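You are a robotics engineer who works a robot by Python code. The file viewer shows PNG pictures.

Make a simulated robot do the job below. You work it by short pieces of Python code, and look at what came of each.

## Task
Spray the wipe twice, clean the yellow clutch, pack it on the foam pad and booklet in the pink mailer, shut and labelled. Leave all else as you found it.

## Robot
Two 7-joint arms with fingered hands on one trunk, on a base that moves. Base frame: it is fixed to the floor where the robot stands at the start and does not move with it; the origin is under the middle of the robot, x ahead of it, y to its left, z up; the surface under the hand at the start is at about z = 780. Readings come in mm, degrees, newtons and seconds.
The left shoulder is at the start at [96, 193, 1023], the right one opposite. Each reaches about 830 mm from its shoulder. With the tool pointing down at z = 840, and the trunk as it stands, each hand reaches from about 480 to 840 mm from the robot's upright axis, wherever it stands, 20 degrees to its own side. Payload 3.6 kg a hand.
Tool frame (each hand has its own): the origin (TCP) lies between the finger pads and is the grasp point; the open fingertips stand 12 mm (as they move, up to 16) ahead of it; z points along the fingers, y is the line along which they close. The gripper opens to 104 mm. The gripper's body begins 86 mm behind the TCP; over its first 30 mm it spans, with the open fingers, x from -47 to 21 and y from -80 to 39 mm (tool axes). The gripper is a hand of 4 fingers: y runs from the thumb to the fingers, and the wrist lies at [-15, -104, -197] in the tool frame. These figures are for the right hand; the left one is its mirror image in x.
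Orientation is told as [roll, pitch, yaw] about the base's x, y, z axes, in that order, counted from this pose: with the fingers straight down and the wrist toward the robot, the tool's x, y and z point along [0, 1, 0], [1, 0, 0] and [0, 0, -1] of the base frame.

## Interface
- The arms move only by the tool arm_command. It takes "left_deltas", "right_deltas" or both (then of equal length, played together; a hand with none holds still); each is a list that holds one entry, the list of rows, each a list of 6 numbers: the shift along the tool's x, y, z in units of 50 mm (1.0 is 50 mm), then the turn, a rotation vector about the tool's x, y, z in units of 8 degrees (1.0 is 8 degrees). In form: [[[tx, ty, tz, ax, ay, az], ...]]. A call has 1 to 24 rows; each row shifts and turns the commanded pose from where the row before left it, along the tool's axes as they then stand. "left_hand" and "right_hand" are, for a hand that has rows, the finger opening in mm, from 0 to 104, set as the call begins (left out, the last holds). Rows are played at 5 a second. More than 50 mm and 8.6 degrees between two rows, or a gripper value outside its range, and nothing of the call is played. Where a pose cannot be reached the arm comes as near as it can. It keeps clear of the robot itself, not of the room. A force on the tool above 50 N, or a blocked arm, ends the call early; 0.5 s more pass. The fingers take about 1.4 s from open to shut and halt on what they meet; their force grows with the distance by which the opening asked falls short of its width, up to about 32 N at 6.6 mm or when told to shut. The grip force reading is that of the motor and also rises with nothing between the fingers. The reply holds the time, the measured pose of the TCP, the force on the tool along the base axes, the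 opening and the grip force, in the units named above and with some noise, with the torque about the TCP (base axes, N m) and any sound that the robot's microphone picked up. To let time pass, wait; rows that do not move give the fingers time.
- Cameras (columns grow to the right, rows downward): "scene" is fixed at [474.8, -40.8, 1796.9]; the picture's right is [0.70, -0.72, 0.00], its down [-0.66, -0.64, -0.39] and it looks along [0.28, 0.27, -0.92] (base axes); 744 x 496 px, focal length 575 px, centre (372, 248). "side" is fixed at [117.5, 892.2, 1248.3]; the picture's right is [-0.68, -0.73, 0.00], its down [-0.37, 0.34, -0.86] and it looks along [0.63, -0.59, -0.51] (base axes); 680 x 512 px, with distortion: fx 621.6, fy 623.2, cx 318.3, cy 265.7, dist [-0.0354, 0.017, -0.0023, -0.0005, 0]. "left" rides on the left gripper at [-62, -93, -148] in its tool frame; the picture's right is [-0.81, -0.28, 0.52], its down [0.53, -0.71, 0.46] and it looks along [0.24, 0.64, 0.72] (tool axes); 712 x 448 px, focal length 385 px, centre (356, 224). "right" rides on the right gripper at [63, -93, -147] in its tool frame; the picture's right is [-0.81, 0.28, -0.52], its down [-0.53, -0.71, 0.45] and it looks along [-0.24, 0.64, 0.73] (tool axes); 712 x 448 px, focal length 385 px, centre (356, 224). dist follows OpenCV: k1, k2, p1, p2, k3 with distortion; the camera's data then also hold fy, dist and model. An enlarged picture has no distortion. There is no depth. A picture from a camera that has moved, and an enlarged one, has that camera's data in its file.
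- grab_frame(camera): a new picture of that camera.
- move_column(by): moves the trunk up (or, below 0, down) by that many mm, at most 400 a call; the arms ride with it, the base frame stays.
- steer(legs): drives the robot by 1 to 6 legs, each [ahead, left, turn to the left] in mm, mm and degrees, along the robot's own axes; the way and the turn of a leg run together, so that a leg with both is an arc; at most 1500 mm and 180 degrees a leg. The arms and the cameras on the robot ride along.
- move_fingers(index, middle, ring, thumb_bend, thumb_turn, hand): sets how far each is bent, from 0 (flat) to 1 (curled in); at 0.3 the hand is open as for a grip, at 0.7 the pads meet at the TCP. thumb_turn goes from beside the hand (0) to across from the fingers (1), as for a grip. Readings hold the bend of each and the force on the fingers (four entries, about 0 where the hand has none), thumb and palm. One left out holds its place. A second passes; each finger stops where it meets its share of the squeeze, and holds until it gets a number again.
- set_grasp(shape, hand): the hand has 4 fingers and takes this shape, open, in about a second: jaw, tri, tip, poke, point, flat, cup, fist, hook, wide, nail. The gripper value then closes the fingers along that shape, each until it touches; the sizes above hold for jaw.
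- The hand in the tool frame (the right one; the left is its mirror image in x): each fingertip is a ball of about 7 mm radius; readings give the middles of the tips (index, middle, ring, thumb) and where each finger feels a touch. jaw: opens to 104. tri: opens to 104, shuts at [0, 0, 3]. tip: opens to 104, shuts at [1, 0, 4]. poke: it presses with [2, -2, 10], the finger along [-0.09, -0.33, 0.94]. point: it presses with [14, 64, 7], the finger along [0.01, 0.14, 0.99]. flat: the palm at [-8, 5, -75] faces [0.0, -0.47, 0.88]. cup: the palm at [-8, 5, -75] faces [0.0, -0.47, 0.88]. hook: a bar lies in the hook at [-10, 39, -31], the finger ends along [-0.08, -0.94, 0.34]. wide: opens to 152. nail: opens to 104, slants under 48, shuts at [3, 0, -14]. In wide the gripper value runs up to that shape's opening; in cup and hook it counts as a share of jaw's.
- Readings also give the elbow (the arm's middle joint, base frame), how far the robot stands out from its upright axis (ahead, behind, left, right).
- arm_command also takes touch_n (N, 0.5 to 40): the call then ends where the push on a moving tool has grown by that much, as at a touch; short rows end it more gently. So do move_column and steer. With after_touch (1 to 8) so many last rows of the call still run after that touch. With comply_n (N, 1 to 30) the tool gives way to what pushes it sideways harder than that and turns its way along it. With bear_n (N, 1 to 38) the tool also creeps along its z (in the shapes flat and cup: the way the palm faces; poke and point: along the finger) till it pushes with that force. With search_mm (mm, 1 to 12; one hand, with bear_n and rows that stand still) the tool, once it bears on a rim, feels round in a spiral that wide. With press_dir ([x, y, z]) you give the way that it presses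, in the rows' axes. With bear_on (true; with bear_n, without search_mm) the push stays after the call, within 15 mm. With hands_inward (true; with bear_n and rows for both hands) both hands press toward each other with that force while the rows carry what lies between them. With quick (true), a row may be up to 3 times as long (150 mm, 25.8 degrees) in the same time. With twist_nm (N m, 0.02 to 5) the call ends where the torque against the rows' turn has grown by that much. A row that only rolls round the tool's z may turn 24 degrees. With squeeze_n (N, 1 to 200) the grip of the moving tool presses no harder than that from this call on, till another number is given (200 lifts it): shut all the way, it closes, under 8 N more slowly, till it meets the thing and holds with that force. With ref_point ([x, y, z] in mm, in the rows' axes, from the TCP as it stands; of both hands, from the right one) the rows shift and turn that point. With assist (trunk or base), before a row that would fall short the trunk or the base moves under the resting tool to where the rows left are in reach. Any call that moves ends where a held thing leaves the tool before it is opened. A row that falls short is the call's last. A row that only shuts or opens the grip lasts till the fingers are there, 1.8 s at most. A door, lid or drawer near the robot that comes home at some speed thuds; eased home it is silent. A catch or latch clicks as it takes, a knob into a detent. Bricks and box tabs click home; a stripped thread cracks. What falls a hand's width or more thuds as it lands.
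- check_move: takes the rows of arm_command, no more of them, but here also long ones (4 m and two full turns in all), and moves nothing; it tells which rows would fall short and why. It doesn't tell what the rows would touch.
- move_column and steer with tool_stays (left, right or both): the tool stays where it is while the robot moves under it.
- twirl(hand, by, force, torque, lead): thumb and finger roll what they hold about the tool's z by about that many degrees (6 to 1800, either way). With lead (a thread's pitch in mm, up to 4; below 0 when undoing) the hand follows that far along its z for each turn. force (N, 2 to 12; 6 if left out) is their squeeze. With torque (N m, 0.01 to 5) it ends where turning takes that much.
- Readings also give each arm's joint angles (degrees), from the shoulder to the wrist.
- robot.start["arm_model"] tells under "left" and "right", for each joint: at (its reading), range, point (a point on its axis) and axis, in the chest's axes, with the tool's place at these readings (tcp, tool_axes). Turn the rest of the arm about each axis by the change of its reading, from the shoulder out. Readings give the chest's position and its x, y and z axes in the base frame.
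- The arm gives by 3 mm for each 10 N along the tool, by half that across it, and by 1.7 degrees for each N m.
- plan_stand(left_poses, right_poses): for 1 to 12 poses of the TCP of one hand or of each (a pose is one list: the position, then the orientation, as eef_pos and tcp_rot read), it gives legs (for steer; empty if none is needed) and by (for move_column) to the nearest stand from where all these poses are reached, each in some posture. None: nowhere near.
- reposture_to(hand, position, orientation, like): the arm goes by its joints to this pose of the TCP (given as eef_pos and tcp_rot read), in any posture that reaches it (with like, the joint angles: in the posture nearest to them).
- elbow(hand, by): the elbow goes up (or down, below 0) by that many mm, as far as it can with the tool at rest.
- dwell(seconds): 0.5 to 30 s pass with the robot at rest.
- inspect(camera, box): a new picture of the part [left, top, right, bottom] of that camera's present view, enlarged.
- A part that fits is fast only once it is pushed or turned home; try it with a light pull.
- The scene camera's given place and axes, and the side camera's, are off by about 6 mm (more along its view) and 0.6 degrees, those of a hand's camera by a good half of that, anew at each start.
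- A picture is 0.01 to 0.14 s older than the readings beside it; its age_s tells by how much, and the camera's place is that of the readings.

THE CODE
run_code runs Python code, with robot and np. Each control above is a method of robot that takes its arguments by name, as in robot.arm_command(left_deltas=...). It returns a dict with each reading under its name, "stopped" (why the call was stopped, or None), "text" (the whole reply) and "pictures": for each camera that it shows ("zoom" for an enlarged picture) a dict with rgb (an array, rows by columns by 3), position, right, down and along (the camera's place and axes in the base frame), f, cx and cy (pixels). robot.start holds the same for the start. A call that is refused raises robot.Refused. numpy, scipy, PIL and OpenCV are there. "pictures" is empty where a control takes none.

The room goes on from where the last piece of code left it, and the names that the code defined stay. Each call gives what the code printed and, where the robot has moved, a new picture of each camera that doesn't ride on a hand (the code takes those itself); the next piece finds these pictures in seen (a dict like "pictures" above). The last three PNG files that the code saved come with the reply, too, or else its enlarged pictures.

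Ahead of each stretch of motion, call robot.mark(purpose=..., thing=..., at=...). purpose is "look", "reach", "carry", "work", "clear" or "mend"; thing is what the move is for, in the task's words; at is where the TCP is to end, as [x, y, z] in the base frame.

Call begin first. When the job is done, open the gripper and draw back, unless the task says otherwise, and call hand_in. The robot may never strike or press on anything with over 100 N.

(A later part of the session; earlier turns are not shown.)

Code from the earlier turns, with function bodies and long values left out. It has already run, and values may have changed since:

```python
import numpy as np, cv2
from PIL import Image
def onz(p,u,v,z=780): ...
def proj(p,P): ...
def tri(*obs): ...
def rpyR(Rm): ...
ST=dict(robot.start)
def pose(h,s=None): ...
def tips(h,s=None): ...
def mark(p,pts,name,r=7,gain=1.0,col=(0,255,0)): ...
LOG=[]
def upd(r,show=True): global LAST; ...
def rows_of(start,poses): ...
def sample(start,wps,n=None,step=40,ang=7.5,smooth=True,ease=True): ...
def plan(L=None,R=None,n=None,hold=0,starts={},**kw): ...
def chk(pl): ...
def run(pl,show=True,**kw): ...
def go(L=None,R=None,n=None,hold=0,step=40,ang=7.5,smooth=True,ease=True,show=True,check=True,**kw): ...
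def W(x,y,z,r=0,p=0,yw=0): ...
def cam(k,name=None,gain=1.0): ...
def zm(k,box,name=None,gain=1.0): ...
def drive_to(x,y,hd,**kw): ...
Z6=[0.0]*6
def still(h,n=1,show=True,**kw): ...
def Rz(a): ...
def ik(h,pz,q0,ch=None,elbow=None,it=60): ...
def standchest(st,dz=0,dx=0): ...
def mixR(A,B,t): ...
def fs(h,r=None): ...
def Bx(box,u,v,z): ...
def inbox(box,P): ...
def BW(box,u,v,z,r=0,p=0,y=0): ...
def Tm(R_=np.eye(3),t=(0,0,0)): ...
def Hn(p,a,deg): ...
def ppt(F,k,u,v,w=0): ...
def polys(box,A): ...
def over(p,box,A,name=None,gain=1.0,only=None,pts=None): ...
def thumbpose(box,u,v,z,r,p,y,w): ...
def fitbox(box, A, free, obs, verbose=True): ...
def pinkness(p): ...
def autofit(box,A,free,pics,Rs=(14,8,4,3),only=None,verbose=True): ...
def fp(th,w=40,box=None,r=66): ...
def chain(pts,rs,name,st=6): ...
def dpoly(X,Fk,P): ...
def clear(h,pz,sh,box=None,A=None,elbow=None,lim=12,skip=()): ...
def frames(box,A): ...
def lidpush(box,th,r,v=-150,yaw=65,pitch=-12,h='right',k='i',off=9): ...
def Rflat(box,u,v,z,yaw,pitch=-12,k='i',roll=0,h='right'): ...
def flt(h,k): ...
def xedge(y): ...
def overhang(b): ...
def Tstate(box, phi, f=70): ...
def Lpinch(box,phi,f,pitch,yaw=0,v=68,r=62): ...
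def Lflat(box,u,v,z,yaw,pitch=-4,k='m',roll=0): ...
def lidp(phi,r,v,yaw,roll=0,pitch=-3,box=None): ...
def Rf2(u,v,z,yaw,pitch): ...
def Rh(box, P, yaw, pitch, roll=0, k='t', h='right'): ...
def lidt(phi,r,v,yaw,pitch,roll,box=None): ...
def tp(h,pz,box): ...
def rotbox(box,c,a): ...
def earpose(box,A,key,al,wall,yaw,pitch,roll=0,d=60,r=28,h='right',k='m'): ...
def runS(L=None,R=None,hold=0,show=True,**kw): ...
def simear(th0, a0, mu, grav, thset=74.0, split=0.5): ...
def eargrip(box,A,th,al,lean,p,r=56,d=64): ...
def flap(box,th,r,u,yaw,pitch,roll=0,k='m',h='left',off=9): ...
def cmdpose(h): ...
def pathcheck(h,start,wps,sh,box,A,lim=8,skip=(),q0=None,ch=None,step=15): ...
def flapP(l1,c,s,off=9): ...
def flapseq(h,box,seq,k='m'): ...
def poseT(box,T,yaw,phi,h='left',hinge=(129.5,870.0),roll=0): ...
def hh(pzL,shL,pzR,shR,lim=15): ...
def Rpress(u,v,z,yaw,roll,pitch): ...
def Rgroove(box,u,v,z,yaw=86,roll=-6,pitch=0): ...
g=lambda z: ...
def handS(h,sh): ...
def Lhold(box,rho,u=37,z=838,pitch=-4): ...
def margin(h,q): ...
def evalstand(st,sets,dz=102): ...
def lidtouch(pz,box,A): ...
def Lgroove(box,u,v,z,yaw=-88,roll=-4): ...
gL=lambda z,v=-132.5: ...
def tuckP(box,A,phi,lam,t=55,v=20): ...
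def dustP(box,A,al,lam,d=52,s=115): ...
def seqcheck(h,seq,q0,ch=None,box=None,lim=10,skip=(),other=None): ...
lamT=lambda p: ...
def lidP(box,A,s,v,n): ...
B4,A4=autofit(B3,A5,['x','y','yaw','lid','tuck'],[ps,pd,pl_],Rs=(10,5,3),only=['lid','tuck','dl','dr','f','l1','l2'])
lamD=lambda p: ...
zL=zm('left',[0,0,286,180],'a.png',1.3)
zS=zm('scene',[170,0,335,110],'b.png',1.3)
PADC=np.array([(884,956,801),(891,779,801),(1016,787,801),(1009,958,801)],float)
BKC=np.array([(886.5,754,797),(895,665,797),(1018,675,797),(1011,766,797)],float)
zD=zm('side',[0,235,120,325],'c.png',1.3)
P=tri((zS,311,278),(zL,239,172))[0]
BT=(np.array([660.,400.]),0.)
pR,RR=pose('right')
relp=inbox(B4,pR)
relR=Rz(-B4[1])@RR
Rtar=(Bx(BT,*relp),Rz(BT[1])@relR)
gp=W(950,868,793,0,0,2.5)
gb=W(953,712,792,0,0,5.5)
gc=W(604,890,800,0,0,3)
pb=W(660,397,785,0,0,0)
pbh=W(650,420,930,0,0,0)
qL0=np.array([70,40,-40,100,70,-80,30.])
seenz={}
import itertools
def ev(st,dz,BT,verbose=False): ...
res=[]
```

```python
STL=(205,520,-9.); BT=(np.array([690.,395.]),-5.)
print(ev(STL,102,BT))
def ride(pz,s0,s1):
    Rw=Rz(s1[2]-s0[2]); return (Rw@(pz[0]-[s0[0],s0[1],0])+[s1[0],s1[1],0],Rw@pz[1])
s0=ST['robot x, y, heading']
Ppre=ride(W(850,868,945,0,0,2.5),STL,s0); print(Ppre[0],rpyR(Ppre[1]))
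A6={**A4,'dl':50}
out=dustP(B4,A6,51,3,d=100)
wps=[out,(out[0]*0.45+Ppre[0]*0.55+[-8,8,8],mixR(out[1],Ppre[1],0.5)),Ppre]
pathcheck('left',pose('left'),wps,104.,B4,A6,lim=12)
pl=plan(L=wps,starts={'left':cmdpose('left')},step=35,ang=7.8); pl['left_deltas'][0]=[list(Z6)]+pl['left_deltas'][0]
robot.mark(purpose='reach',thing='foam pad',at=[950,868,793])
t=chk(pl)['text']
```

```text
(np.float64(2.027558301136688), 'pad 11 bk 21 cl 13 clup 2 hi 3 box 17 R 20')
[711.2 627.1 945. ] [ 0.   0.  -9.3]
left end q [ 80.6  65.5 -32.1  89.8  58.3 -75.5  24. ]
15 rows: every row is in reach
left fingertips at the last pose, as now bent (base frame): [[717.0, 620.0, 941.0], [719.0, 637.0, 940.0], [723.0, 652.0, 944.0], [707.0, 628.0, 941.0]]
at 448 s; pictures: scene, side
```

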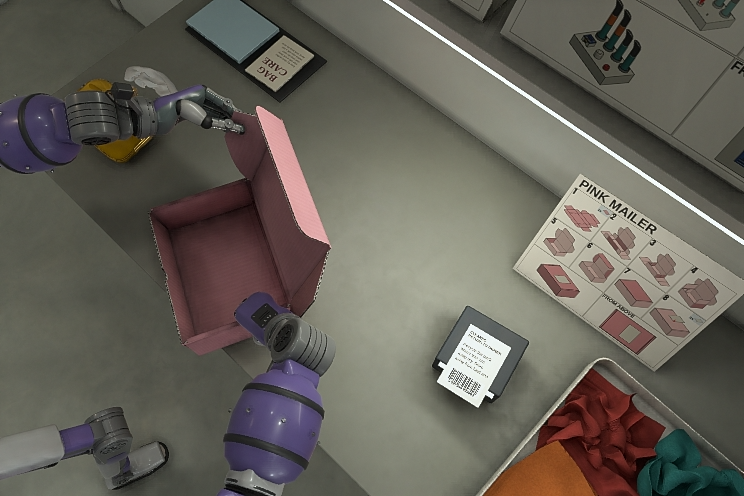

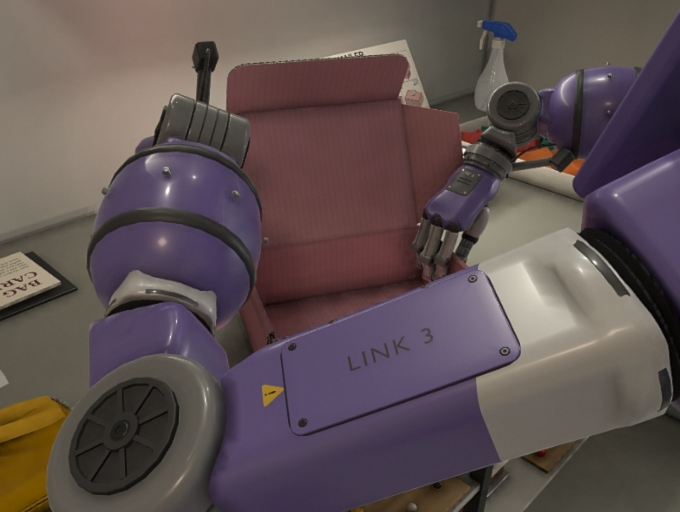

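```python
run(pl,left_hand=140); fs('left')
s0=ST['robot x, y, heading']; q=np.array(ST['right_joint angles'],float)
for t in np.linspace(0,1,6):
    st=np.array(s0)*(1-t)+np.array(STL)*t; q,e,a,pts=ik('right',pose('right'),q,standchest(st,102,-21),it=40); print(np.round(st),np.round(q),round(e+a,1),np.round(pts[3]))
Rtar=(Bx(BT,*relp),Rz(BT[1])@relR); ch=standchest(STL,102,-21)
for pz in sample(pose('right'),[Rtar],ease=False): q,e,a,pts=ik('right',pz,q,ch,it=40); print(np.round(q),round(e+a,1),np.round(pts[3]))
ps=cam('scene'); pd=cam('side'); pl_=cam('left','c.png',1.2)
B5,A6=autofit(B4,A6,['x','y','yaw','lid','tuck','dl','dr'],[ps,pd],Rs=(10,5,3),only=['lid','tuck','dl','dr','f','l1','l2'])
a=over(ps,B5,A6,None,1.3,only=['lid','tuck','dl','dr','f','l2'])
Image.fromarray(a[60:400,120:400]).resize((840,1020),Image.LANCZOS).save('a.png')
```

```text
t 453.7 stopped None base [8.7, 418.4, -20.8] chest [68.1, 399.9, 1138.7]
  left [712.0, 628.2, 943.5] [-0.5, 0.4, -9.2] F [0.7, -0.2, 0.0] w 140.1 g 0.1 ff [0.0, 0.0, 0.0, 0.1, 0.0, 0.0] q [80.2, 65.1, -31.2, 89.3, 58.6, -75.9, 23.5] el [368.8, 787.9, 1052.7]
  right [524.7, 280.7, 821.8] [-0.2, -4.9, 89.6] F [-1.1, -1.0, 5.2] w 7.5 g 24.2 ff [7.4, 10.6, 6.6, 0.0, 24.1, 0.0] q [106.0, 16.5, -86.8, 65.0, 117.4, -65.8, -72.8] el [273.8, 50.2, 1049.2]
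  extra {'right_touch': [[7.6, 23.8, 5.1], [-7.3, 16.8, 3.7], [-26.3, 8.2, -0.6], [4.0, 12.4, -3.7]], "left joints allow a turn about the tool's z of": [80.0, -120.0], 'stops so far': 1}
t 453.7 tips [[-5.7, 76.2, -8.4], [11.0, 76.8, -7.5], [26.9, 78.2, -11.7], [0.4, -76.9, -8.8]] bend [0.19, 0.2, 0.17, 0.0, 1.0] ff [0.0, 0.0, 0.0, 0.1, 0.0, 0.0] touch None F None {}
[  9. 418. -21.] [112.  15. -85.  63. 117. -67. -73.] 0.0 [ 271.   56. 1046.]
[ 48. 439. -18.] [111.  28. -86.  79. 115. -64. -68.] 0.0 [ 283.   28. 1047.]
[ 87. 459. -16.] [110.  40. -86.  93. 114. -61. -65.] 0.0 [ 292.   12. 1050.]
[126. 479. -14.] [108.  52. -87. 104. 114. -58. -64.] 0.0 [ 298.    5. 1057.]
[166. 500. -11.] [106.  64. -87. 113. 114. -57. -66.] 0.0 [ 301.    4. 1068.]
[205. 520.  -9.] [104.  75. -87. 120. 115. -55. -69.] 0.0 [ 301.   12. 1084.]
[105.  69. -86. 110. 118. -61. -75.] 0.0 [ 335.   21. 1075.]
[107.  62. -85. 100. 121. -67. -81.] 0.0 [ 370.   35. 1068.]
[108.  54. -84.  87. 122. -74. -87.] 0.0 [ 405.   54. 1062.]
[110.  46. -84.  73. 123. -82. -94.] 0.0 [ 442.   80. 1059.]
[ 112.   36.  -84.   54.  123.  -90. -104.] 0.0 [ 481.  118. 1059.]
{'x': 554.8, 'y': 428.7, 'yaw': -24.9, 'lid': -19.6, 'tuck': 55.6, 'dl': 46.2, 'dr': 29.0} n 158 med 0.74 {'dr': 18, 'dl': 24, 'lid': 18, 'f': 23, 'tuck': 46, 'l1': 15, 'l2': 14}
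at 454 s; pictures: scene, side, c.png, a.png
```

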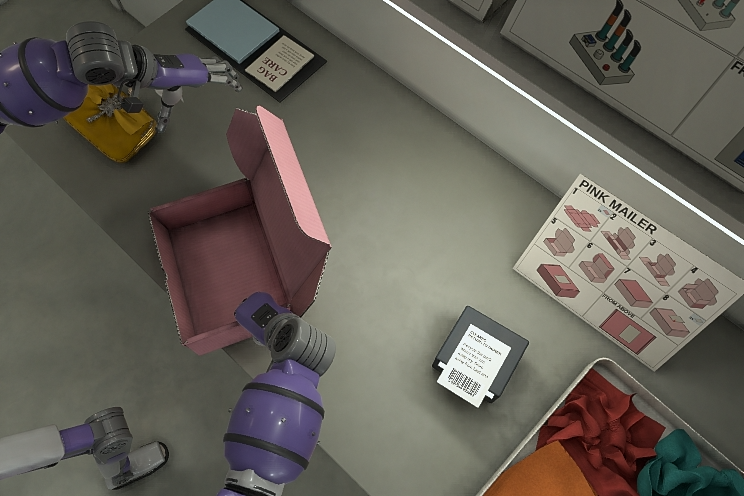

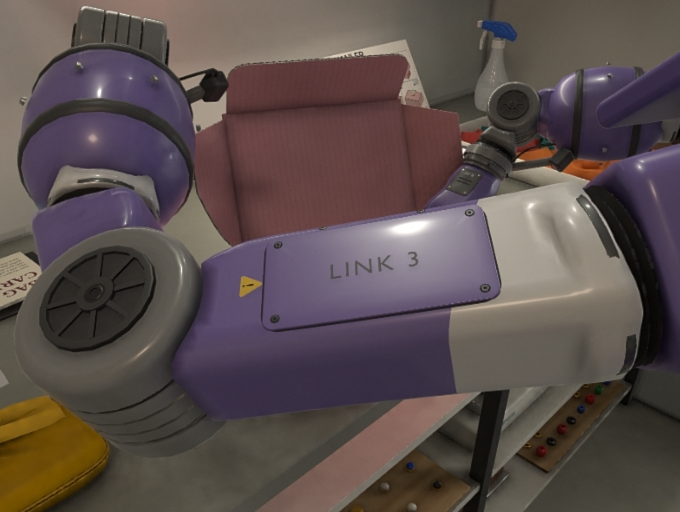

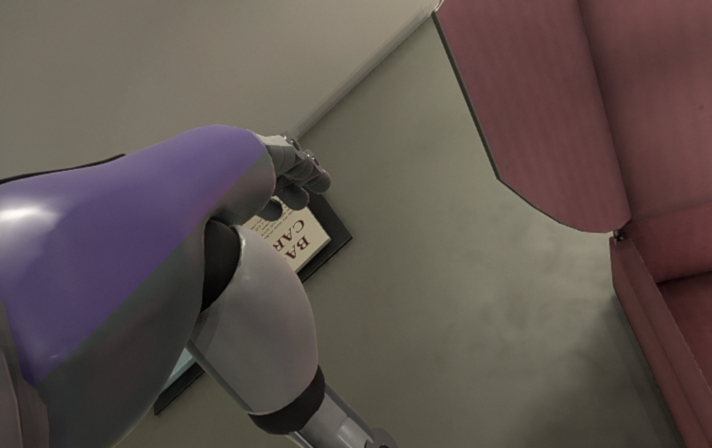

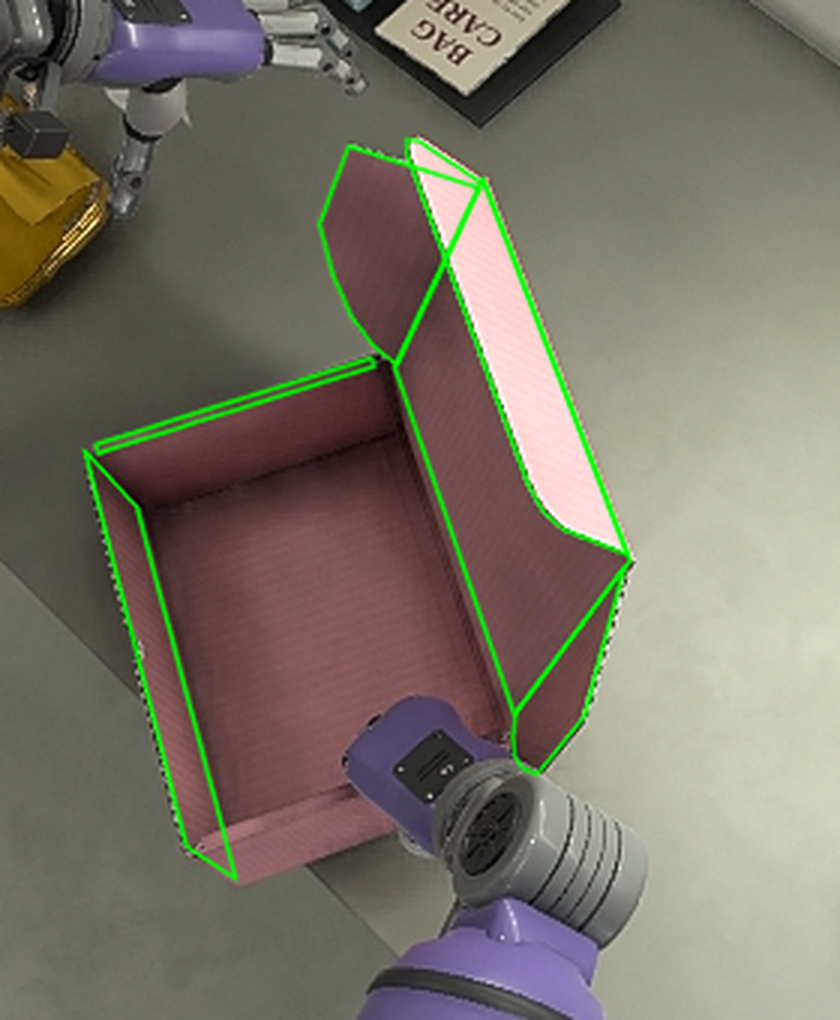

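```python
leg=drive_to(*STL); print(leg)
r=upd(robot.steer(legs=[leg],tool_stays='right'))
ps=cam('scene'); pl_=cam('left')
mark(pl_,np.r_[PADC,BKC],'c.png',r=1.5,gain=1.3)
```

```text
[163.86437474808952, 148.9220256693499, 11.8]
t 458.7 stopped None base [210.3, 525.0, -9.1] chest [268.1, 516.2, 1138.7]
  left [853.3, 868.6, 943.8] [-0.5, 0.4, 2.4] F [0.2, 0.3, -0.5] w 140.1 g 0.1 ff [0.1, 0.1, 0.1, 0.1, 0.0, 0.0] q [80.0, 65.1, -31.2, 89.3, 58.6, -75.7, 23.6] el [482.9, 954.0, 1055.3]
  right [522.2, 283.2, 820.6] [-0.4, -5.1, 89.6] F [-1.0, -2.5, 7.4] w 7.5 g 24.3 ff [8.1, 10.3, 6.1, 0.0, 25.8, 0.0] q [97.0, 76.5, -87.4, 121.1, 114.9, -53.8, -70.8] el [294.6, 19.4, 1089.8]
  extra {'right_touch': [[8.1, 24.1, 5.0], [-7.1, 17.2, 3.5], [-26.7, 8.3, 0.8], [3.6, 11.7, -3.9]], 'stops so far': 1}
at 459 s; pictures: scene, side, c.png
```

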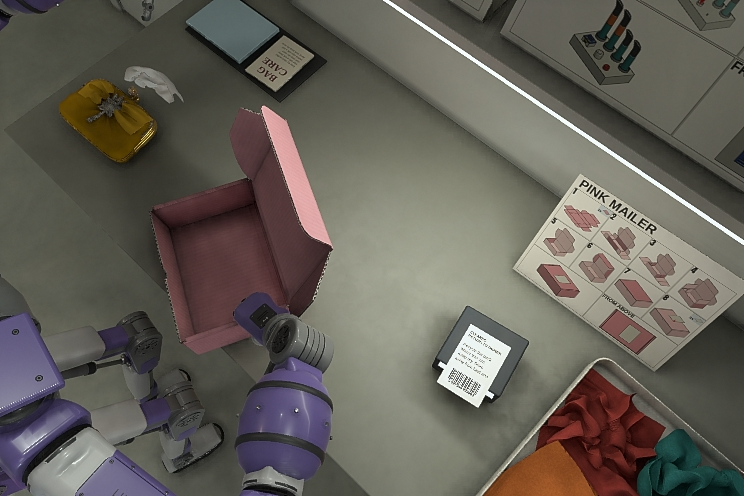

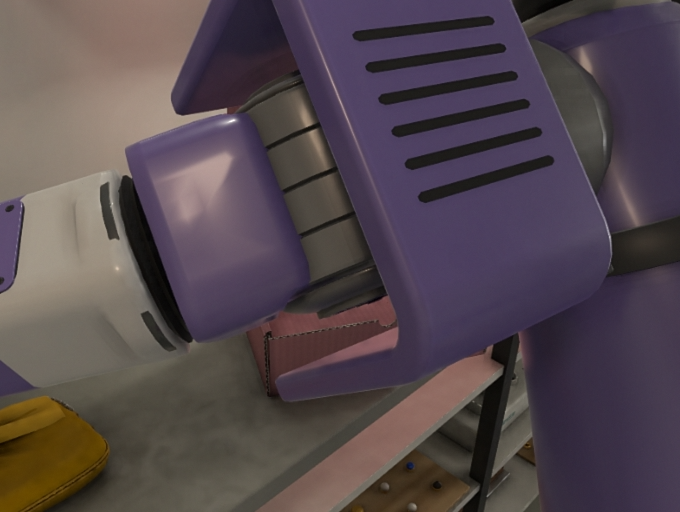

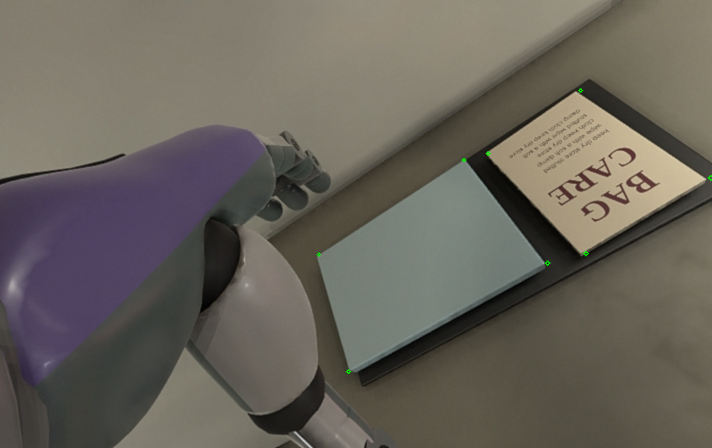

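```python
zL2=zm('left',[300,140,560,400],'a.png',1.4)
zL3=zm('left',[472,75,712,275],'b.png',1.3)
zC=zm('scene',[45,55,195,175],'c.png',1.6)
print(np.asarray(zL2['rgb']).shape,np.asarray(zL3['rgb']).shape)
```

```text
(448, 712, 3) (448, 712, 3)
at 459 s; pictures: a.png, b.png, c.png
```

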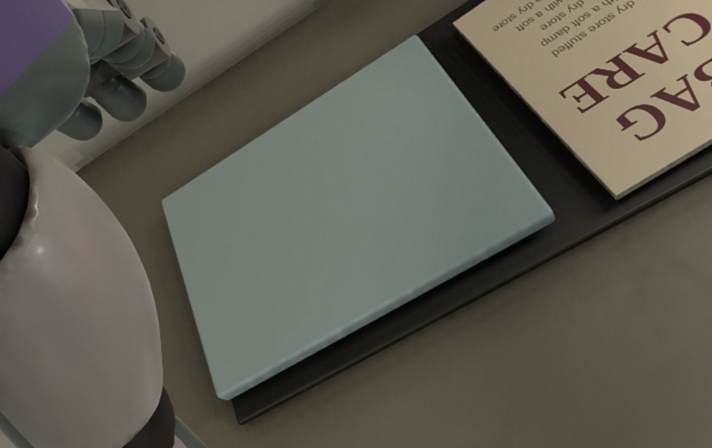

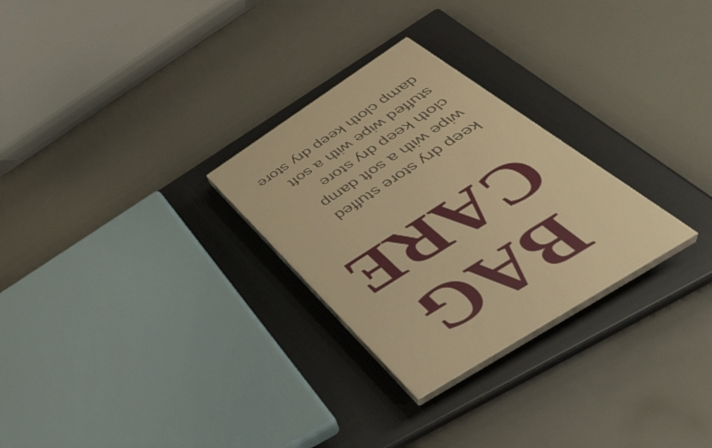

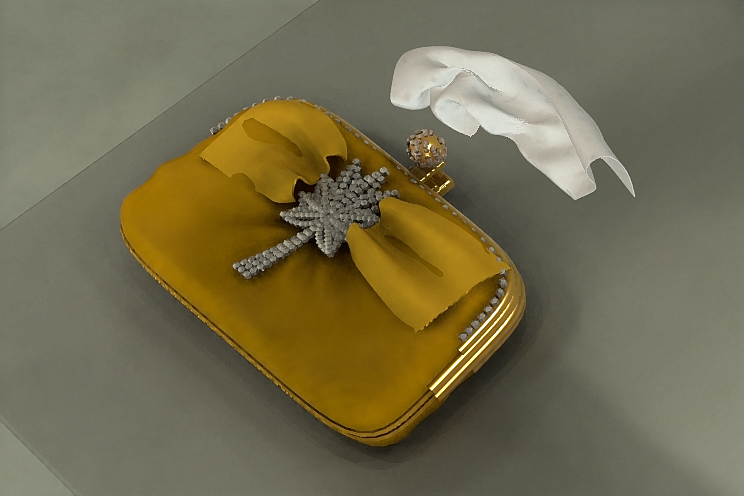

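```python
o={'bk fl':((zS,341,317),(zL3,419,399),(zL,286,229)),'bk bl':((zS,514,161),(zL3,206,176),(zL,472,120)),'bk br':((zS,650,253),(zL3,407,37),(zD,113,98)),'bk fr':((zS,476,409),(zL3,697,234),(zD,344,264)),
   'pad fr':((zS,311,278),(zL2,553,211),(zL,239,172)),'pad br':((zS,492,131),(zL2,417,35),(zL,444,79)),'pad fl':((zS,73,96),(zL2,218,394))}
for k,v in o.items(): print(k,tri(*v[:2]),tri(*v))
for nm,z,pts in(('pad',801,[(553,211),(417,35),(218,394),(161,202)]),):
    print([np.round(onz(zL2,*p,z),1) for p in pts])
print([np.round(onz(zL3,*p,797.5),1) for p in((419,399),(206,176),(407,37),(697,234))])
zC2=zm('side',[0,370,190,512],'a.png',1.5)
```

```text
bk fl (array([888.4, 755.9, 794.7]), [0.3, 0.3]) (array([889.1, 754.9, 794. ]), [1.5, 0.9, 2.2])
bk bl (array([1012.2,  767.2,  795.6]), [0.4, 0.4]) (array([1013.1,  765.7,  794.9]), [1.9, 1.5, 3.0])
bk br (array([1020.2,  677.1,  794.6]), [0.8, 0.8]) (array([1019.6,  676.7,  796.2]), [1.3, 1.1, 1.2])
bk fr (array([896.1, 667.2, 795.6]), [0.2, 0.2]) (array([895.7, 666.4, 796.8]), [0.1, 1.3, 1.3])
pad fr (array([892. , 780.4, 799.8]), [0.5, 0.5]) (array([892.7, 779.6, 798.4]), [1.8, 0.8, 2.3])
pad br (array([1015.1,  785.9,  799.7]), [0.0, 0.0]) (array([1015.7,  784.8,  799.5]), [1.2, 1.1, 2.2])
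pad fl (array([884.1, 953.4, 801.3]), [0.8, 0.8]) (array([884.1, 953.4, 801.3]), [0.8, 0.8])
[array([892. , 780.5, 801. ]), array([1014.,  786.,  801.]), array([885.1, 953.8, 801. ]), array([1006.3,  960.5,  801. ])]
[array([887.6, 756.4, 797.5]), array([1011. ,  767.5,  797.5]), array([1018.7,  678.4,  797.5]), array([895.1, 668.2, 797.5])]
at 459 s; pictures: a.png
```

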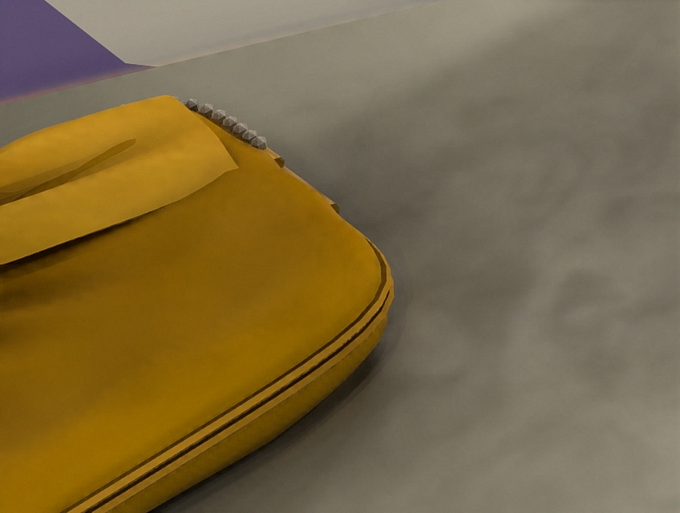

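```python
B5,A6=autofit(B5,A6,['x','y','yaw'],[ps],Rs=(8,5,3),only=['lid','tuck','dl','dr','f','l1','l2'])
pR,RR=pose('right'); relp=inbox(B5,pR); relR=Rz(-B5[1])@RR
Rtar=(Bx(BT,*relp)+[0,0,2.2],Rz(BT[1])@relR)
gp=W(949.5,866,793,0,0,2.6)
wR=[(pR+[3,0,2.5],RR),Rtar]; wL=[W(935,866,865,0,0,2.6),W(949.5,866,815,0,0,2.6),gp]
pl=plan(L=wL,R=wR,n=10,starts={'right':cmdpose('right')})
print(np.round(np.array(pl['left_deltas'][0])[:,:3]*50).tolist()); print(np.round(np.array(pl['right_deltas'][0])[:,:3]*50).tolist())
robot.mark(purpose='reach',thing='foam pad (right hand slides the pink mailer in from the table edge)',at=[float(x) for x in gp[0]])
t=chk(pl)['text']
if t.startswith('every'): run(pl); fs('left'); print(np.round(tips('left'),1))
pl_=cam('left','c.png',1.3)
```

```text
{'x': 558.4, 'y': 429.6, 'yaw': -25.8} n 101 med 1.63 {'dr': 9, 'dl': 11, 'lid': 16, 'f': 18, 'tuck': 22, 'l1': 12, 'l2': 13}
[[-1.0, 11.0, 6.0], [-1.0, 18.0, 11.0], [-1.0, 16.0, 13.0], [-1.0, 15.0, 15.0], [-1.0, 13.0, 17.0], [-1.0, 10.0, 19.0], [-0.0, 8.0, 20.0], [-0.0, 5.0, 20.0], [-0.0, 0.0, 21.0], [0.0, 0.0, 8.0]]
[[-10.0, -1.0, -5.0], [-21.0, -4.0, -0.0], [-21.0, -6.0, -0.0], [-20.0, -7.0, -0.0], [-20.0, -8.0, -1.0], [-20.0, -9.0, -1.0], [-19.0, -9.0, -1.0], [-19.0, -10.0, -1.0], [-18.0, -11.0, -1.0], [-7.0, -5.0, -0.0]]
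10 rows: every row is in reach
left fingertips at the last pose, as now bent (base frame): [[1024.0, 863.0, 802.0], [1025.0, 880.0, 800.0], [1025.0, 896.0, 804.0], [870.0, 862.0, 802.0]]
right fingertips at the last pose, as now bent (base frame): [[694.0, 270.0, 822.0], [710.0, 268.0, 823.0], [732.0, 266.0, 827.0], [701.0, 250.0, 830.0]]
t 461.8 stopped None base [210.3, 524.9, -9.1] chest [268.1, 515.9, 1139.0]
  left [949.3, 864.3, 793.2] [0.1, -0.1, 2.5] F [-1.2, 0.1, 0.1] w 140.1 g 0.1 ff [0.0, 0.0, 0.0, 0.1, 0.0, 0.0] q [84.9, 41.7, -36.4, 47.6, 49.1, -53.8, 5.8] el [559.0, 861.9, 1003.8]
  right [710.1, 245.0, 824.9] [-0.8, -5.4, 110.3] F [-0.1, 0.8, -0.3] w 7.5 g 23.3 ff [9.2, 10.5, 4.0, 0.0, 22.9, 0.2] q [105.5, 38.1, -83.7, 57.0, 123.2, -89.6, -104.6] el [481.0, 116.0, 1060.6]
  extra {'right_touch': [[8.6, 23.7, 5.8], [-6.8, 16.7, 4.4], [-27.3, 7.2, -0.5], [2.8, 12.6, -4.8]], "left joints allow a turn about the tool's z of": [20.0, -60.0], "right joints allow a turn about the tool's z of": [250.0, -80.0], 'stops so far': 1}
t 461.8 tips [[-5.7, 76.2, -8.4], [11.0, 76.8, -7.5], [26.9, 78.2, -11.7], [0.4, -76.9, -8.8]] bend [0.19, 0.2, 0.17, 0.0, 1.0] ff [0.0, 0.0, 0.0, 0.1, 0.0, 0.0] touch None F None {}
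[[1025.7  861.9  801.7]
 [1025.5  878.6  800.9]
 [1026.2  894.6  805.1]
 [ 872.4  861.3  801.9]]
at 462 s; pictures: scene, side, c.png
```

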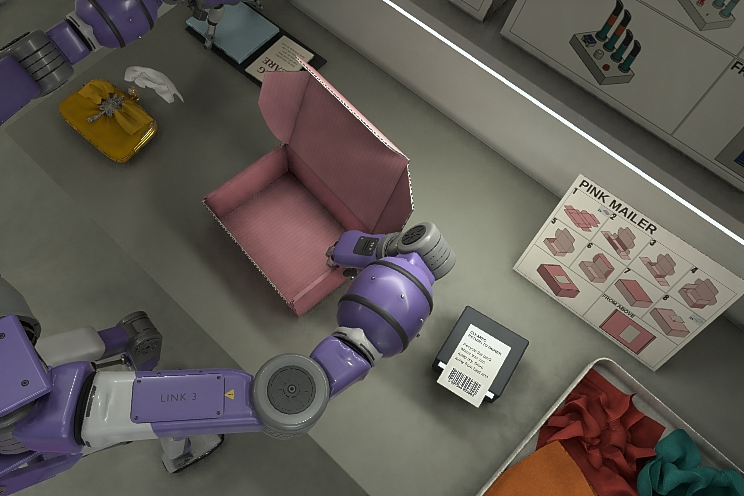

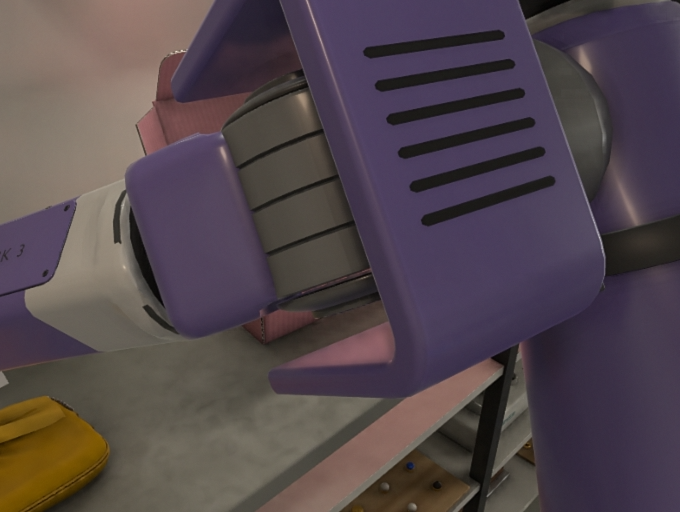

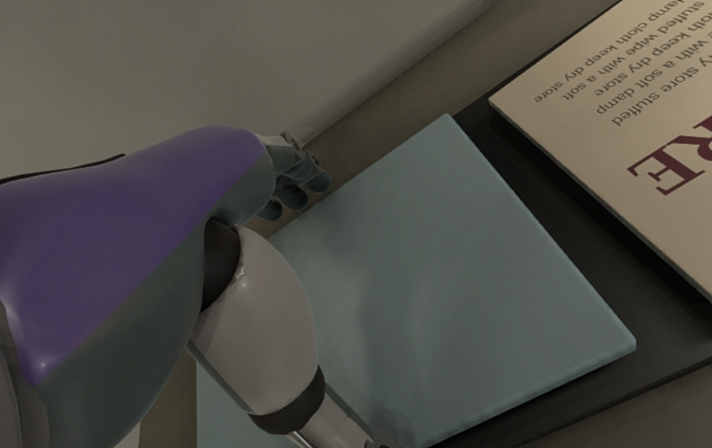

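```python
r=upd(robot.arm_command(left_deltas=[[Z6]*3],right_deltas=[[Z6]*3],left_hand=0,right_hand=60,squeeze_n=8)); fs('left'); fs('right'); print(np.round(tips('left'),1))
ps=cam('scene'); pl_=cam('left','c.png',1.3); pr=cam('right')
B6,A7=autofit(BT,{**A6,'pitch':0,'dz':0,'roll':0},['x','y','yaw','lid'],[ps],Rs=(14,8,5,3),only=['lid','tuck','dl','dr','f','l1','l2','r1'])
a=over(ps,B6,A7,None,1.3,only=['lid','tuck','dl','dr','f','l2','r2','r1'])
Image.fromarray(a[30:350,170:470]).resize((900,960),Image.LANCZOS).save('a.png')
```

```text
t 464.1 stopped None base [210.3, 524.9, -9.1] chest [267.8, 515.8, 1139.0]
  left [948.9, 865.1, 794.3] [0.0, -0.3, 2.5] F [-0.8, 0.1, 1.4] w 120.2 g 7.7 ff [6.4, 3.3, 1.2, 0.0, 10.5, 0.1] q [84.7, 41.9, -36.3, 48.0, 49.2, -53.7, 5.9] el [555.4, 863.4, 1005.5]
  right [709.8, 244.9, 825.1] [-0.6, -5.2, 110.4] F [0.4, 0.7, 0.3] w 58.6 g 0.0 ff [0.0, 0.1, 0.1, 0.1, 0.0, 0.0] q [105.5, 38.1, -83.7, 56.9, 123.2, -89.7, -104.5] el [481.0, 116.0, 1060.6]
  extra {'left_mean force': [-0.18, -0.08, 1.5], 'left_touch': [[-7.4, 62.2, -9.2], [11.6, 63.2, 0.1], [26.9, 60.7, -6.5], [-1.3, -63.1, -11.2]], 'right_mean force': [-0.24, -0.3, -0.14], "left joints allow a turn about the tool's z of": [20.0, -60.0], "right joints allow a turn about the tool's z of": [250.0, -80.0], 'stops so far': 1}
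t 464.1 tips [[-6.0, 69.8, -2.4], [11.1, 66.8, 0.0], [26.8, 67.1, -3.8], [-1.0, -70.1, -4.7]] bend [0.25, 0.26, 0.25, 0.0, 0.99] ff [6.4, 3.3, 1.2, 0.0, 10.5, 0.1] touch [[-7.4, 62.2, -9.2], [11.6, 63.2, 0.1], [26.9, 60.7, -6.5], [-1.3, -63.1, -11.2]] F [-0.18, -0.08, 1.5] {}
t 464.1 tips [[6.6, 36.4, 4.0], [-10.9, 36.3, 3.6], [-28.1, 37.1, -0.5], [-0.4, -37.9, 2.6]] bend [0.47, 0.47, 0.47, 0.48, 1.0] ff [0.0, 0.1, 0.1, 0.1, 0.0, 0.0] touch None F [-0.24, -0.3, -0.14] {}
[[1018.9  862.1  797.1]
 [1015.2  879.1  794.6]
 [1014.7  894.8  798.5]
 [ 878.9  861.   798.6]]
{'x': 694.6, 'y': 395.1, 'yaw': -3.8, 'lid': -16.9} n 102 med 1.06 {'dr': 9, 'r1': 8, 'dl': 13, 'lid': 12, 'f': 18, 'tuck': 16, 'l1': 14, 'l2': 12}
at 464 s; pictures: scene, side, c.png, a.png
```

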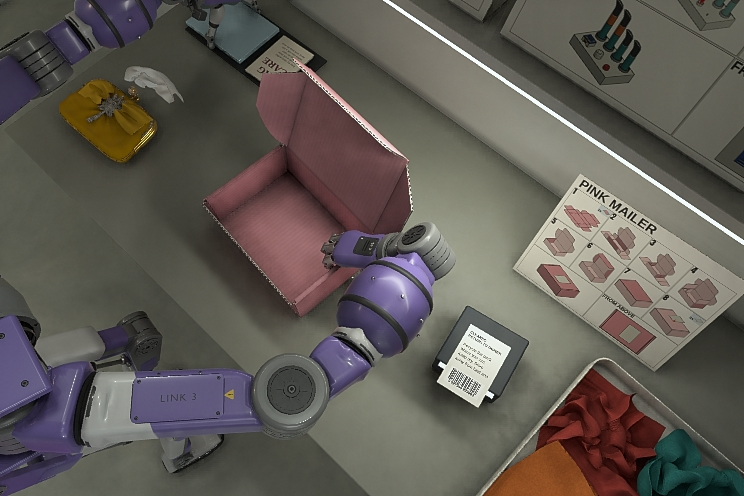

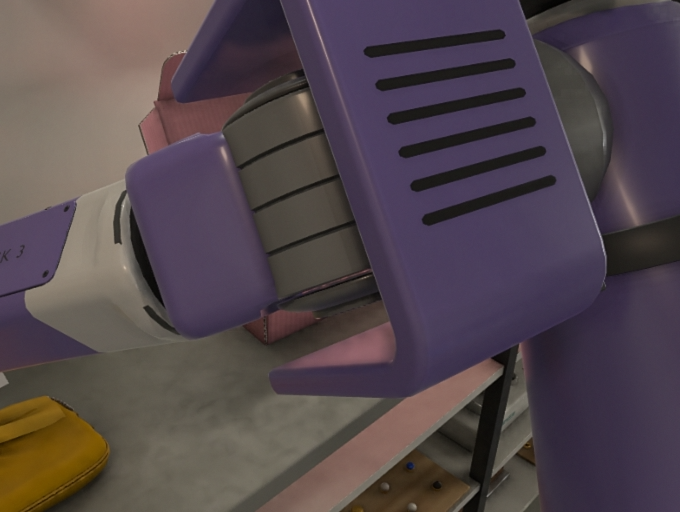

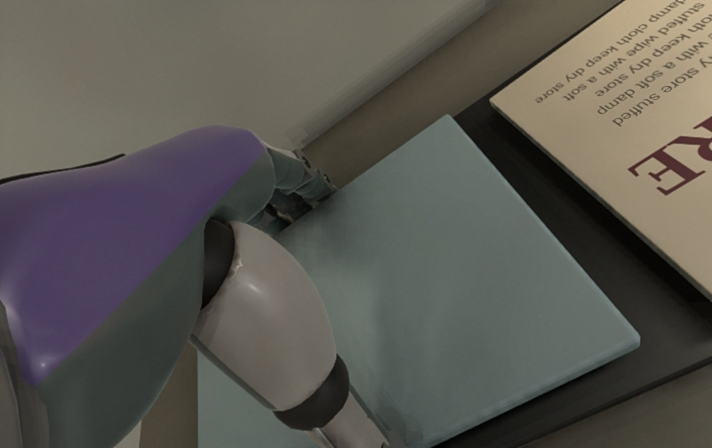

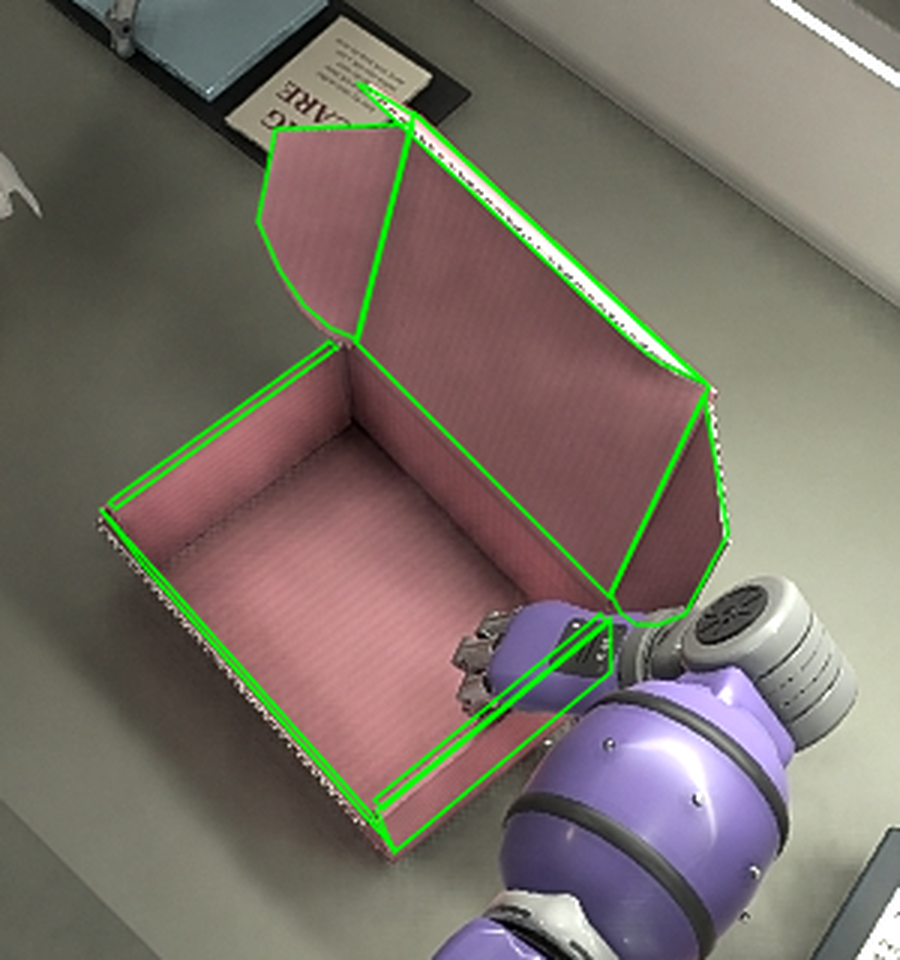

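```python
zB=zm('scene',[195,135,385,325],'a.png',1.6)
B6,A7=autofit(B6,A7,['x','y','yaw','lid','f'],[ps],Rs=(5,3),only=['lid','tuck','dl','dr','f','l1','l2','r1'])
F=frames(B6,A7); pts=[ppt(F,'base',*g) for g in((87.5,125,0),(-87.5,125,0),(87.5,0,0),(0,125,0),(-89,-136,-3),(0,-136,-3))]+[ppt(F,'f',-172,v,-1.5) for v in(-130,-60,60,130)]+[ppt(F,'b',172,v,0) for v in(-120,0,120)]
mark(zB,pts,'a.png',r=1.5,gain=1.6)
```

```text
{'x': 694.7, 'y': 395.0, 'yaw': -3.9, 'lid': -16.8, 'f': 86.0} n 104 med 1.08 {'dr': 9, 'r1': 8, 'dl': 13, 'lid': 13, 'f': 18, 'tuck': 16, 'l1': 15, 'l2': 12}
at 464 s; pictures: a.png
```

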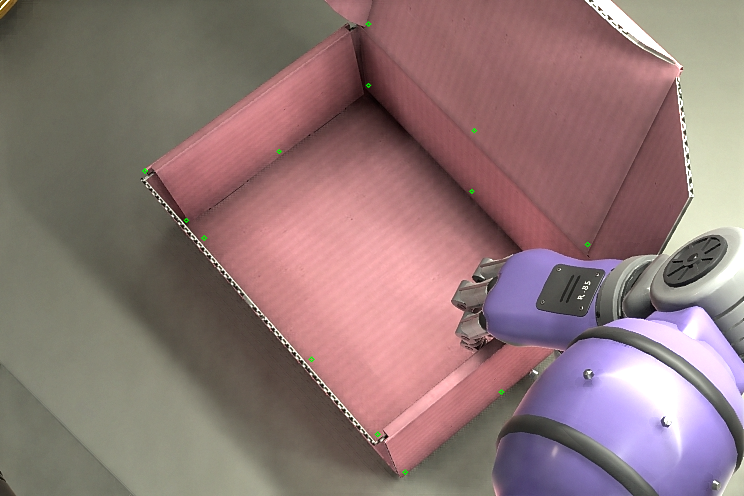

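```python
obs=[(zB,'base',((87.5,-100,0),(87.5,100,0)),366,94),(zB,'base',((87.5,-100,0),(87.5,100,0)),520,250),
(zB,'base',((-80,124,0),(80,124,0)),366,94),(zB,'base',((-80,124,0),(80,124,0)),200,218),
(zB,'base',((-80,-134.5,-3),(80,-134.5,-3)),400,477),(zB,'base',((-80,-134.5,-3),(80,-134.5,-3)),505,395),
(zB,'f',(-172,130,-1.5),144,179),(zB,'f',(-172,-130,-1.5),376,442),(zB,'base',(-89,-134.5,-3),399,477),
(zB,'lid',(346,-121,-1.5),681,68),(zB,'dr',(313,-195,-1.5),692,197),(zB,'lid',((172,-100,0),(172,100,0)),362,37),(zB,'lid',((172,-100,0),(172,100,0)),583,255)]
B6,A7=fitbox(B6,A7,['x','y','yaw','f','b','lid','dr'],obs)
padc=pose('left')[0]; print('pad centre rel TCP', np.array([948.5,870])-padc[:2])
place=BW(B6,0,-4.5,783+1.0+7.5-0.3,0,0,0); print(place[0])
wL=[W(944,860,850,0,0,2.6),W(790,730,905,0,0,0),BW(B6,-32,190,908),BW(B6,-12,45,903),BW(B6,-1,-2,872),BW(B6,0,-4.5,825)]
qe=pathcheck('left',pose('left'),wL+[place],125.,B6,A7,lim=9,skip=('pad','table','base'))
pR,RR=pose('right'); Rpark=W(690,170,950,0,0,92)
wR=[(pR+[-6,-2,55],RR),Rpark]
pathcheck('right',pose('right'),wR,60.,B6,A7,lim=12)
```

```text
{'x': 688.8, 'y': 391.4, 'yaw': -3.9, 'f': 87.1, 'b': 85.7, 'lid': -22.9, 'dr': 31.3} res [ 0.6 -0.6 -0.4 -0.7  1.7 -1.4 -0.7 -0.9  0.2  0.2  1.4  1.7 -0.5  0.1  0.1 -0.7  1.3 -1.3]
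pad centre rel TCP [-0.4  4.9]
[688.5 386.9 791.2]
left end q [ 81.6  10.4 -73.6 102.   15.4 -98.7  78.9]
(0, [29.0, -145.0, 840.0], 0, ['ebr:i 8', 'dr:palm 6', 'dr:wrist -0', 'r1:i 11', 'r2:i 7', 'r3:i 4', 'r3:m 11'])
(1, [28.0, -145.0, 855.0], 0, ['ebr:i 8', 'dr:wrist 7', 'r1:i 10', 'r2:i 6', 'r3:i 4', 'r3:m 10'])
(2, [26.0, -146.0, 869.0], 0, ['r1:i 10', 'r2:i 4', 'r2:m 10', 'r3:i 3', 'r3:m 9'])
(3, [24.0, -148.0, 884.0], 0, ['r2:i 12', 'r3:i 12'])
right end q [118.   54.2 -81.6  71.1 123.2 -90.9 -82.4]
at 464 s; pictures: none, as the robot has not moved
```

```python
wR=[(pR+[-14,0,55],RR),Rpark]
robot.mark(purpose='carry',thing='foam pad',at=[float(x) for x in place[0]])
pl=plan(L=wL+[BW(B6,0,-4.5,835)][:0],R=wR,step=42); n=len(pl['left_deltas'][0])
rr=rows_of(pose('right'),sample(pose('right'),wR,n=8)); pl['right_deltas']=[rr+[list(Z6)]*(n-8)]
t=chk(pl)['text']
if t.startswith('every'): run(pl); fs('left')
pl_=cam('left','b.png',1.3); pr=cam('right','c.png',1.3)
```

```text
19 rows: every row is in reach
left fingertips at the last pose, as now bent (base frame): [[756.0, 377.0, 827.0], [756.0, 394.0, 825.0], [757.0, 410.0, 829.0], [619.0, 391.0, 829.0]]
right fingertips at the last pose, as now bent (base frame): [[682.0, 206.0, 946.0], [699.0, 207.0, 946.0], [716.0, 208.0, 950.0], [691.0, 133.0, 947.0]]
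t 468.4 stopped None base [210.3, 524.9, -9.1] chest [269.0, 516.8, 1139.9]
  left [687.9, 384.6, 825.6] [0.0, 0.1, -3.6] F [-0.3, -0.1, 0.2] w 120.4 g 7.5 ff [6.6, 3.9, 2.7, 0.0, 13.2, 0.0] q [98.2, 12.4, -85.9, 104.2, 31.3, -96.9, 91.9] el [605.4, 698.1, 1011.4]
  right [687.7, 170.7, 948.8] [0.0, -0.2, 92.2] F [0.3, 0.0, 0.5] w 58.6 g 0.0 ff [0.1, 0.0, 0.0, 0.0, 0.1, 0.0] q [117.0, 54.3, -80.2, 71.6, 122.6, -91.1, -82.3] el [422.2, 59.0, 1118.2]
  extra {'left_touch': [[-5.5, 62.0, -8.3], [11.1, 60.9, 0.3], [27.7, 61.3, -5.4], [-0.5, -63.0, -11.2]], "left joints allow a turn about the tool's z of": [200.0, -100.0], "right joints allow a turn about the tool's z of": [240.0, -90.0], 'stops so far': 1}
t 468.4 tips [[-6.0, 68.0, -1.6], [10.7, 65.7, -0.2], [26.6, 65.6, -4.2], [-1.0, -70.1, -4.7]] bend [0.25, 0.26, 0.26, 0.0, 0.98] ff [6.6, 3.9, 2.7, 0.0, 13.2, 0.0] touch [[-5.5, 62.0, -8.3], [11.1, 60.9, 0.3], [27.7, 61.3, -5.4], [-0.5, -63.0, -11.2]] F None {}
at 468 s; pictures: scene, side, b.png, c.png
```

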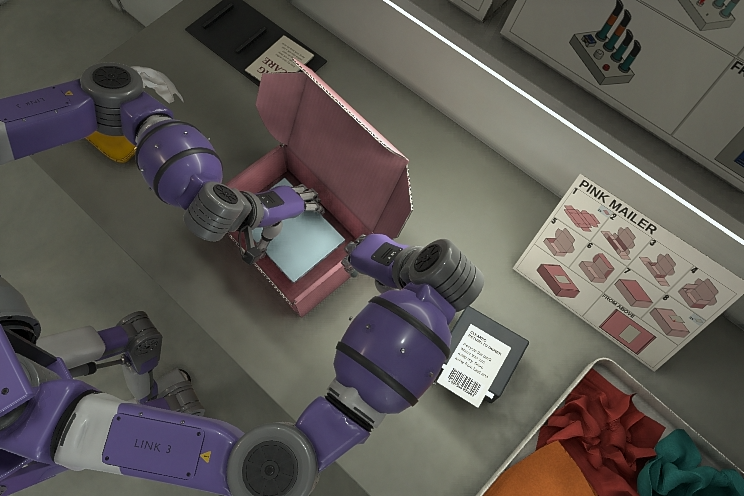

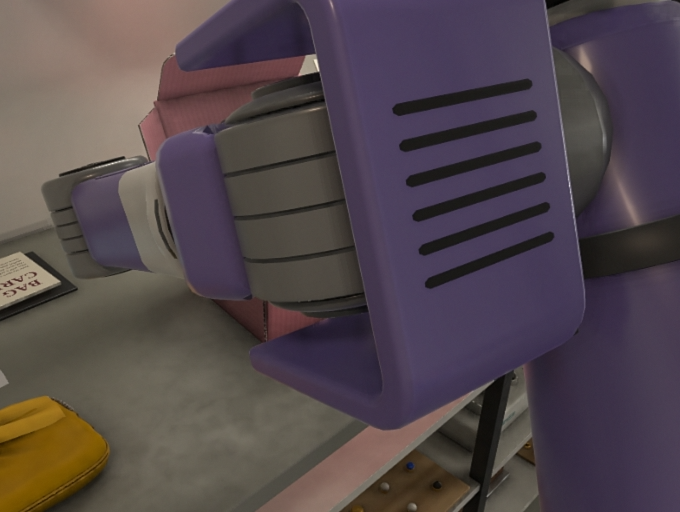

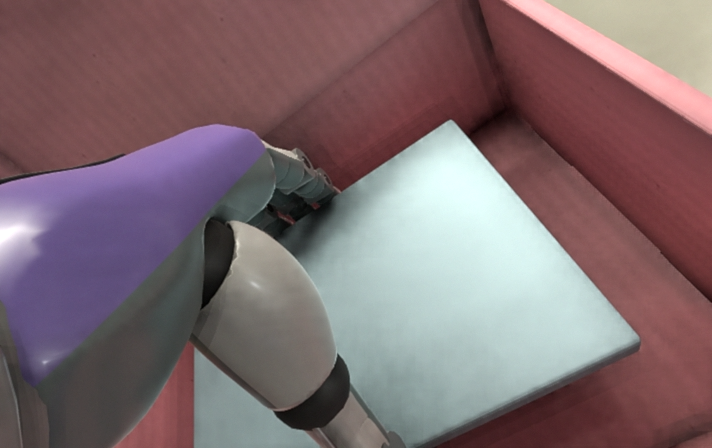

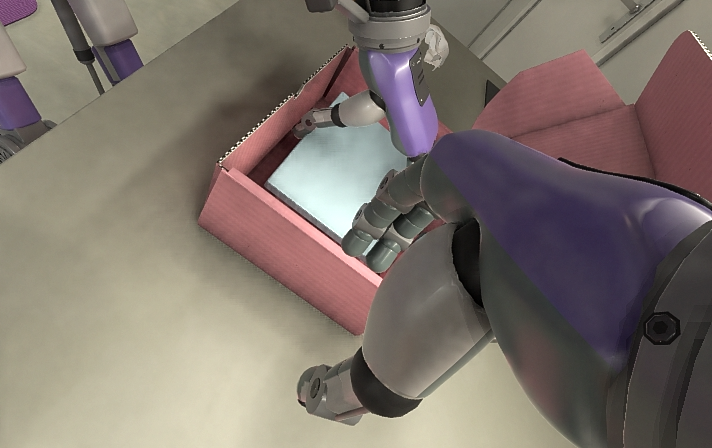

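```python
print('corner',inbox(B6,onz(pl_,511,108,783)))
tgt=BW(B6,1,-4.5,791.5)
go(L=[tgt],n=3,show=False); print(ST['left_eef_pos'],ST['left_wrist_force'])
robot.mark(purpose='clear',thing='foam pad',at=[float(x) for x in BW(B6,0,0,880)[0]])
still('left',2,left_hand=135); fs('left')
pl_=cam('left','b.png',1.3); pr=cam('right','c.png',1.3)
gb=W(954.2,714,792.0,0,0,5.1)
wL=[BW(B6,0,-3,850),BW(B6,-14,40,897),BW(B6,-34,190,905),W(790,700,890,0,0,2),W(930,716,850,0,0,5),W(954.2,714,812,0,0,5.1),gb]
pathcheck('left',pose('left'),wL,135.,B6,A7,lim=9,skip=('pad','table','base'))
```

```text
corner [  89.  -122.8  783. ]
[688.8, 388.6, 790.6] [0.4, 0.5, 0.9]
t 470.7 stopped None base [210.3, 524.9, -9.1] chest [269.0, 516.9, 1139.9]
  left [688.7, 388.7, 790.8] [-0.1, 0.0, -4.3] F [-0.8, -0.4, -0.4] w 135.6 g 0.1 ff [0.2, 0.0, 0.0, 0.1, 0.0, 0.0] q [94.9, 13.0, -88.0, 102.3, 27.6, -93.1, 92.0] el [594.4, 700.0, 991.8]
  right [687.7, 170.7, 948.8] [0.0, -0.2, 92.2] F [-0.2, -0.1, 0.5] w 58.6 g 0.1 ff [0.0, 0.0, 0.1, 0.0, 0.0, 0.1] q [117.0, 54.3, -80.2, 71.6, 122.6, -91.1, -82.3] el [422.2, 59.0, 1118.2]
  extra {'left_mean force': [-0.04, 0.0, -0.24], 'right_mean force': [0.08, 0.13, -0.17], "left joints allow a turn about the tool's z of": [180.0, -110.0], 'stops so far': 1}
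t 470.7 tips [[-5.7, 74.4, -7.9], [11.0, 74.9, -5.8], [27.1, 75.1, -10.5], [-0.6, -74.9, -8.0]] bend [0.21, 0.21, 0.19, 0.0, 1.0] ff [0.2, 0.0, 0.0, 0.1, 0.0, 0.0] touch None F [-0.04, 0.0, -0.24] {}
(0, [0.0, -3.0, 806.0], 0, ['f:t 6', 'b:i 7', 'b:m 7', 'b:r 6'])
(1, [0.0, -3.0, 821.0], 0, ['f:t 6', 'b:i 8', 'b:m 8', 'b:r 7'])
(2, [0.0, -3.0, 836.0], 0, ['f:t 7', 'b:i 9', 'b:r 8'])
(3, [-0.0, -3.0, 851.0], 0, ['f:t 8'])
(4, [-2.0, 1.0, 865.0], 0, ['f:t 7'])
(5, [-5.0, 10.0, 877.0], 0, ['f:t 7'])
left end q [ 97.6  37.7 -72.7  59.1  48.3 -53.5  43.5]
at 471 s; pictures: scene, side, b.png, c.png
```

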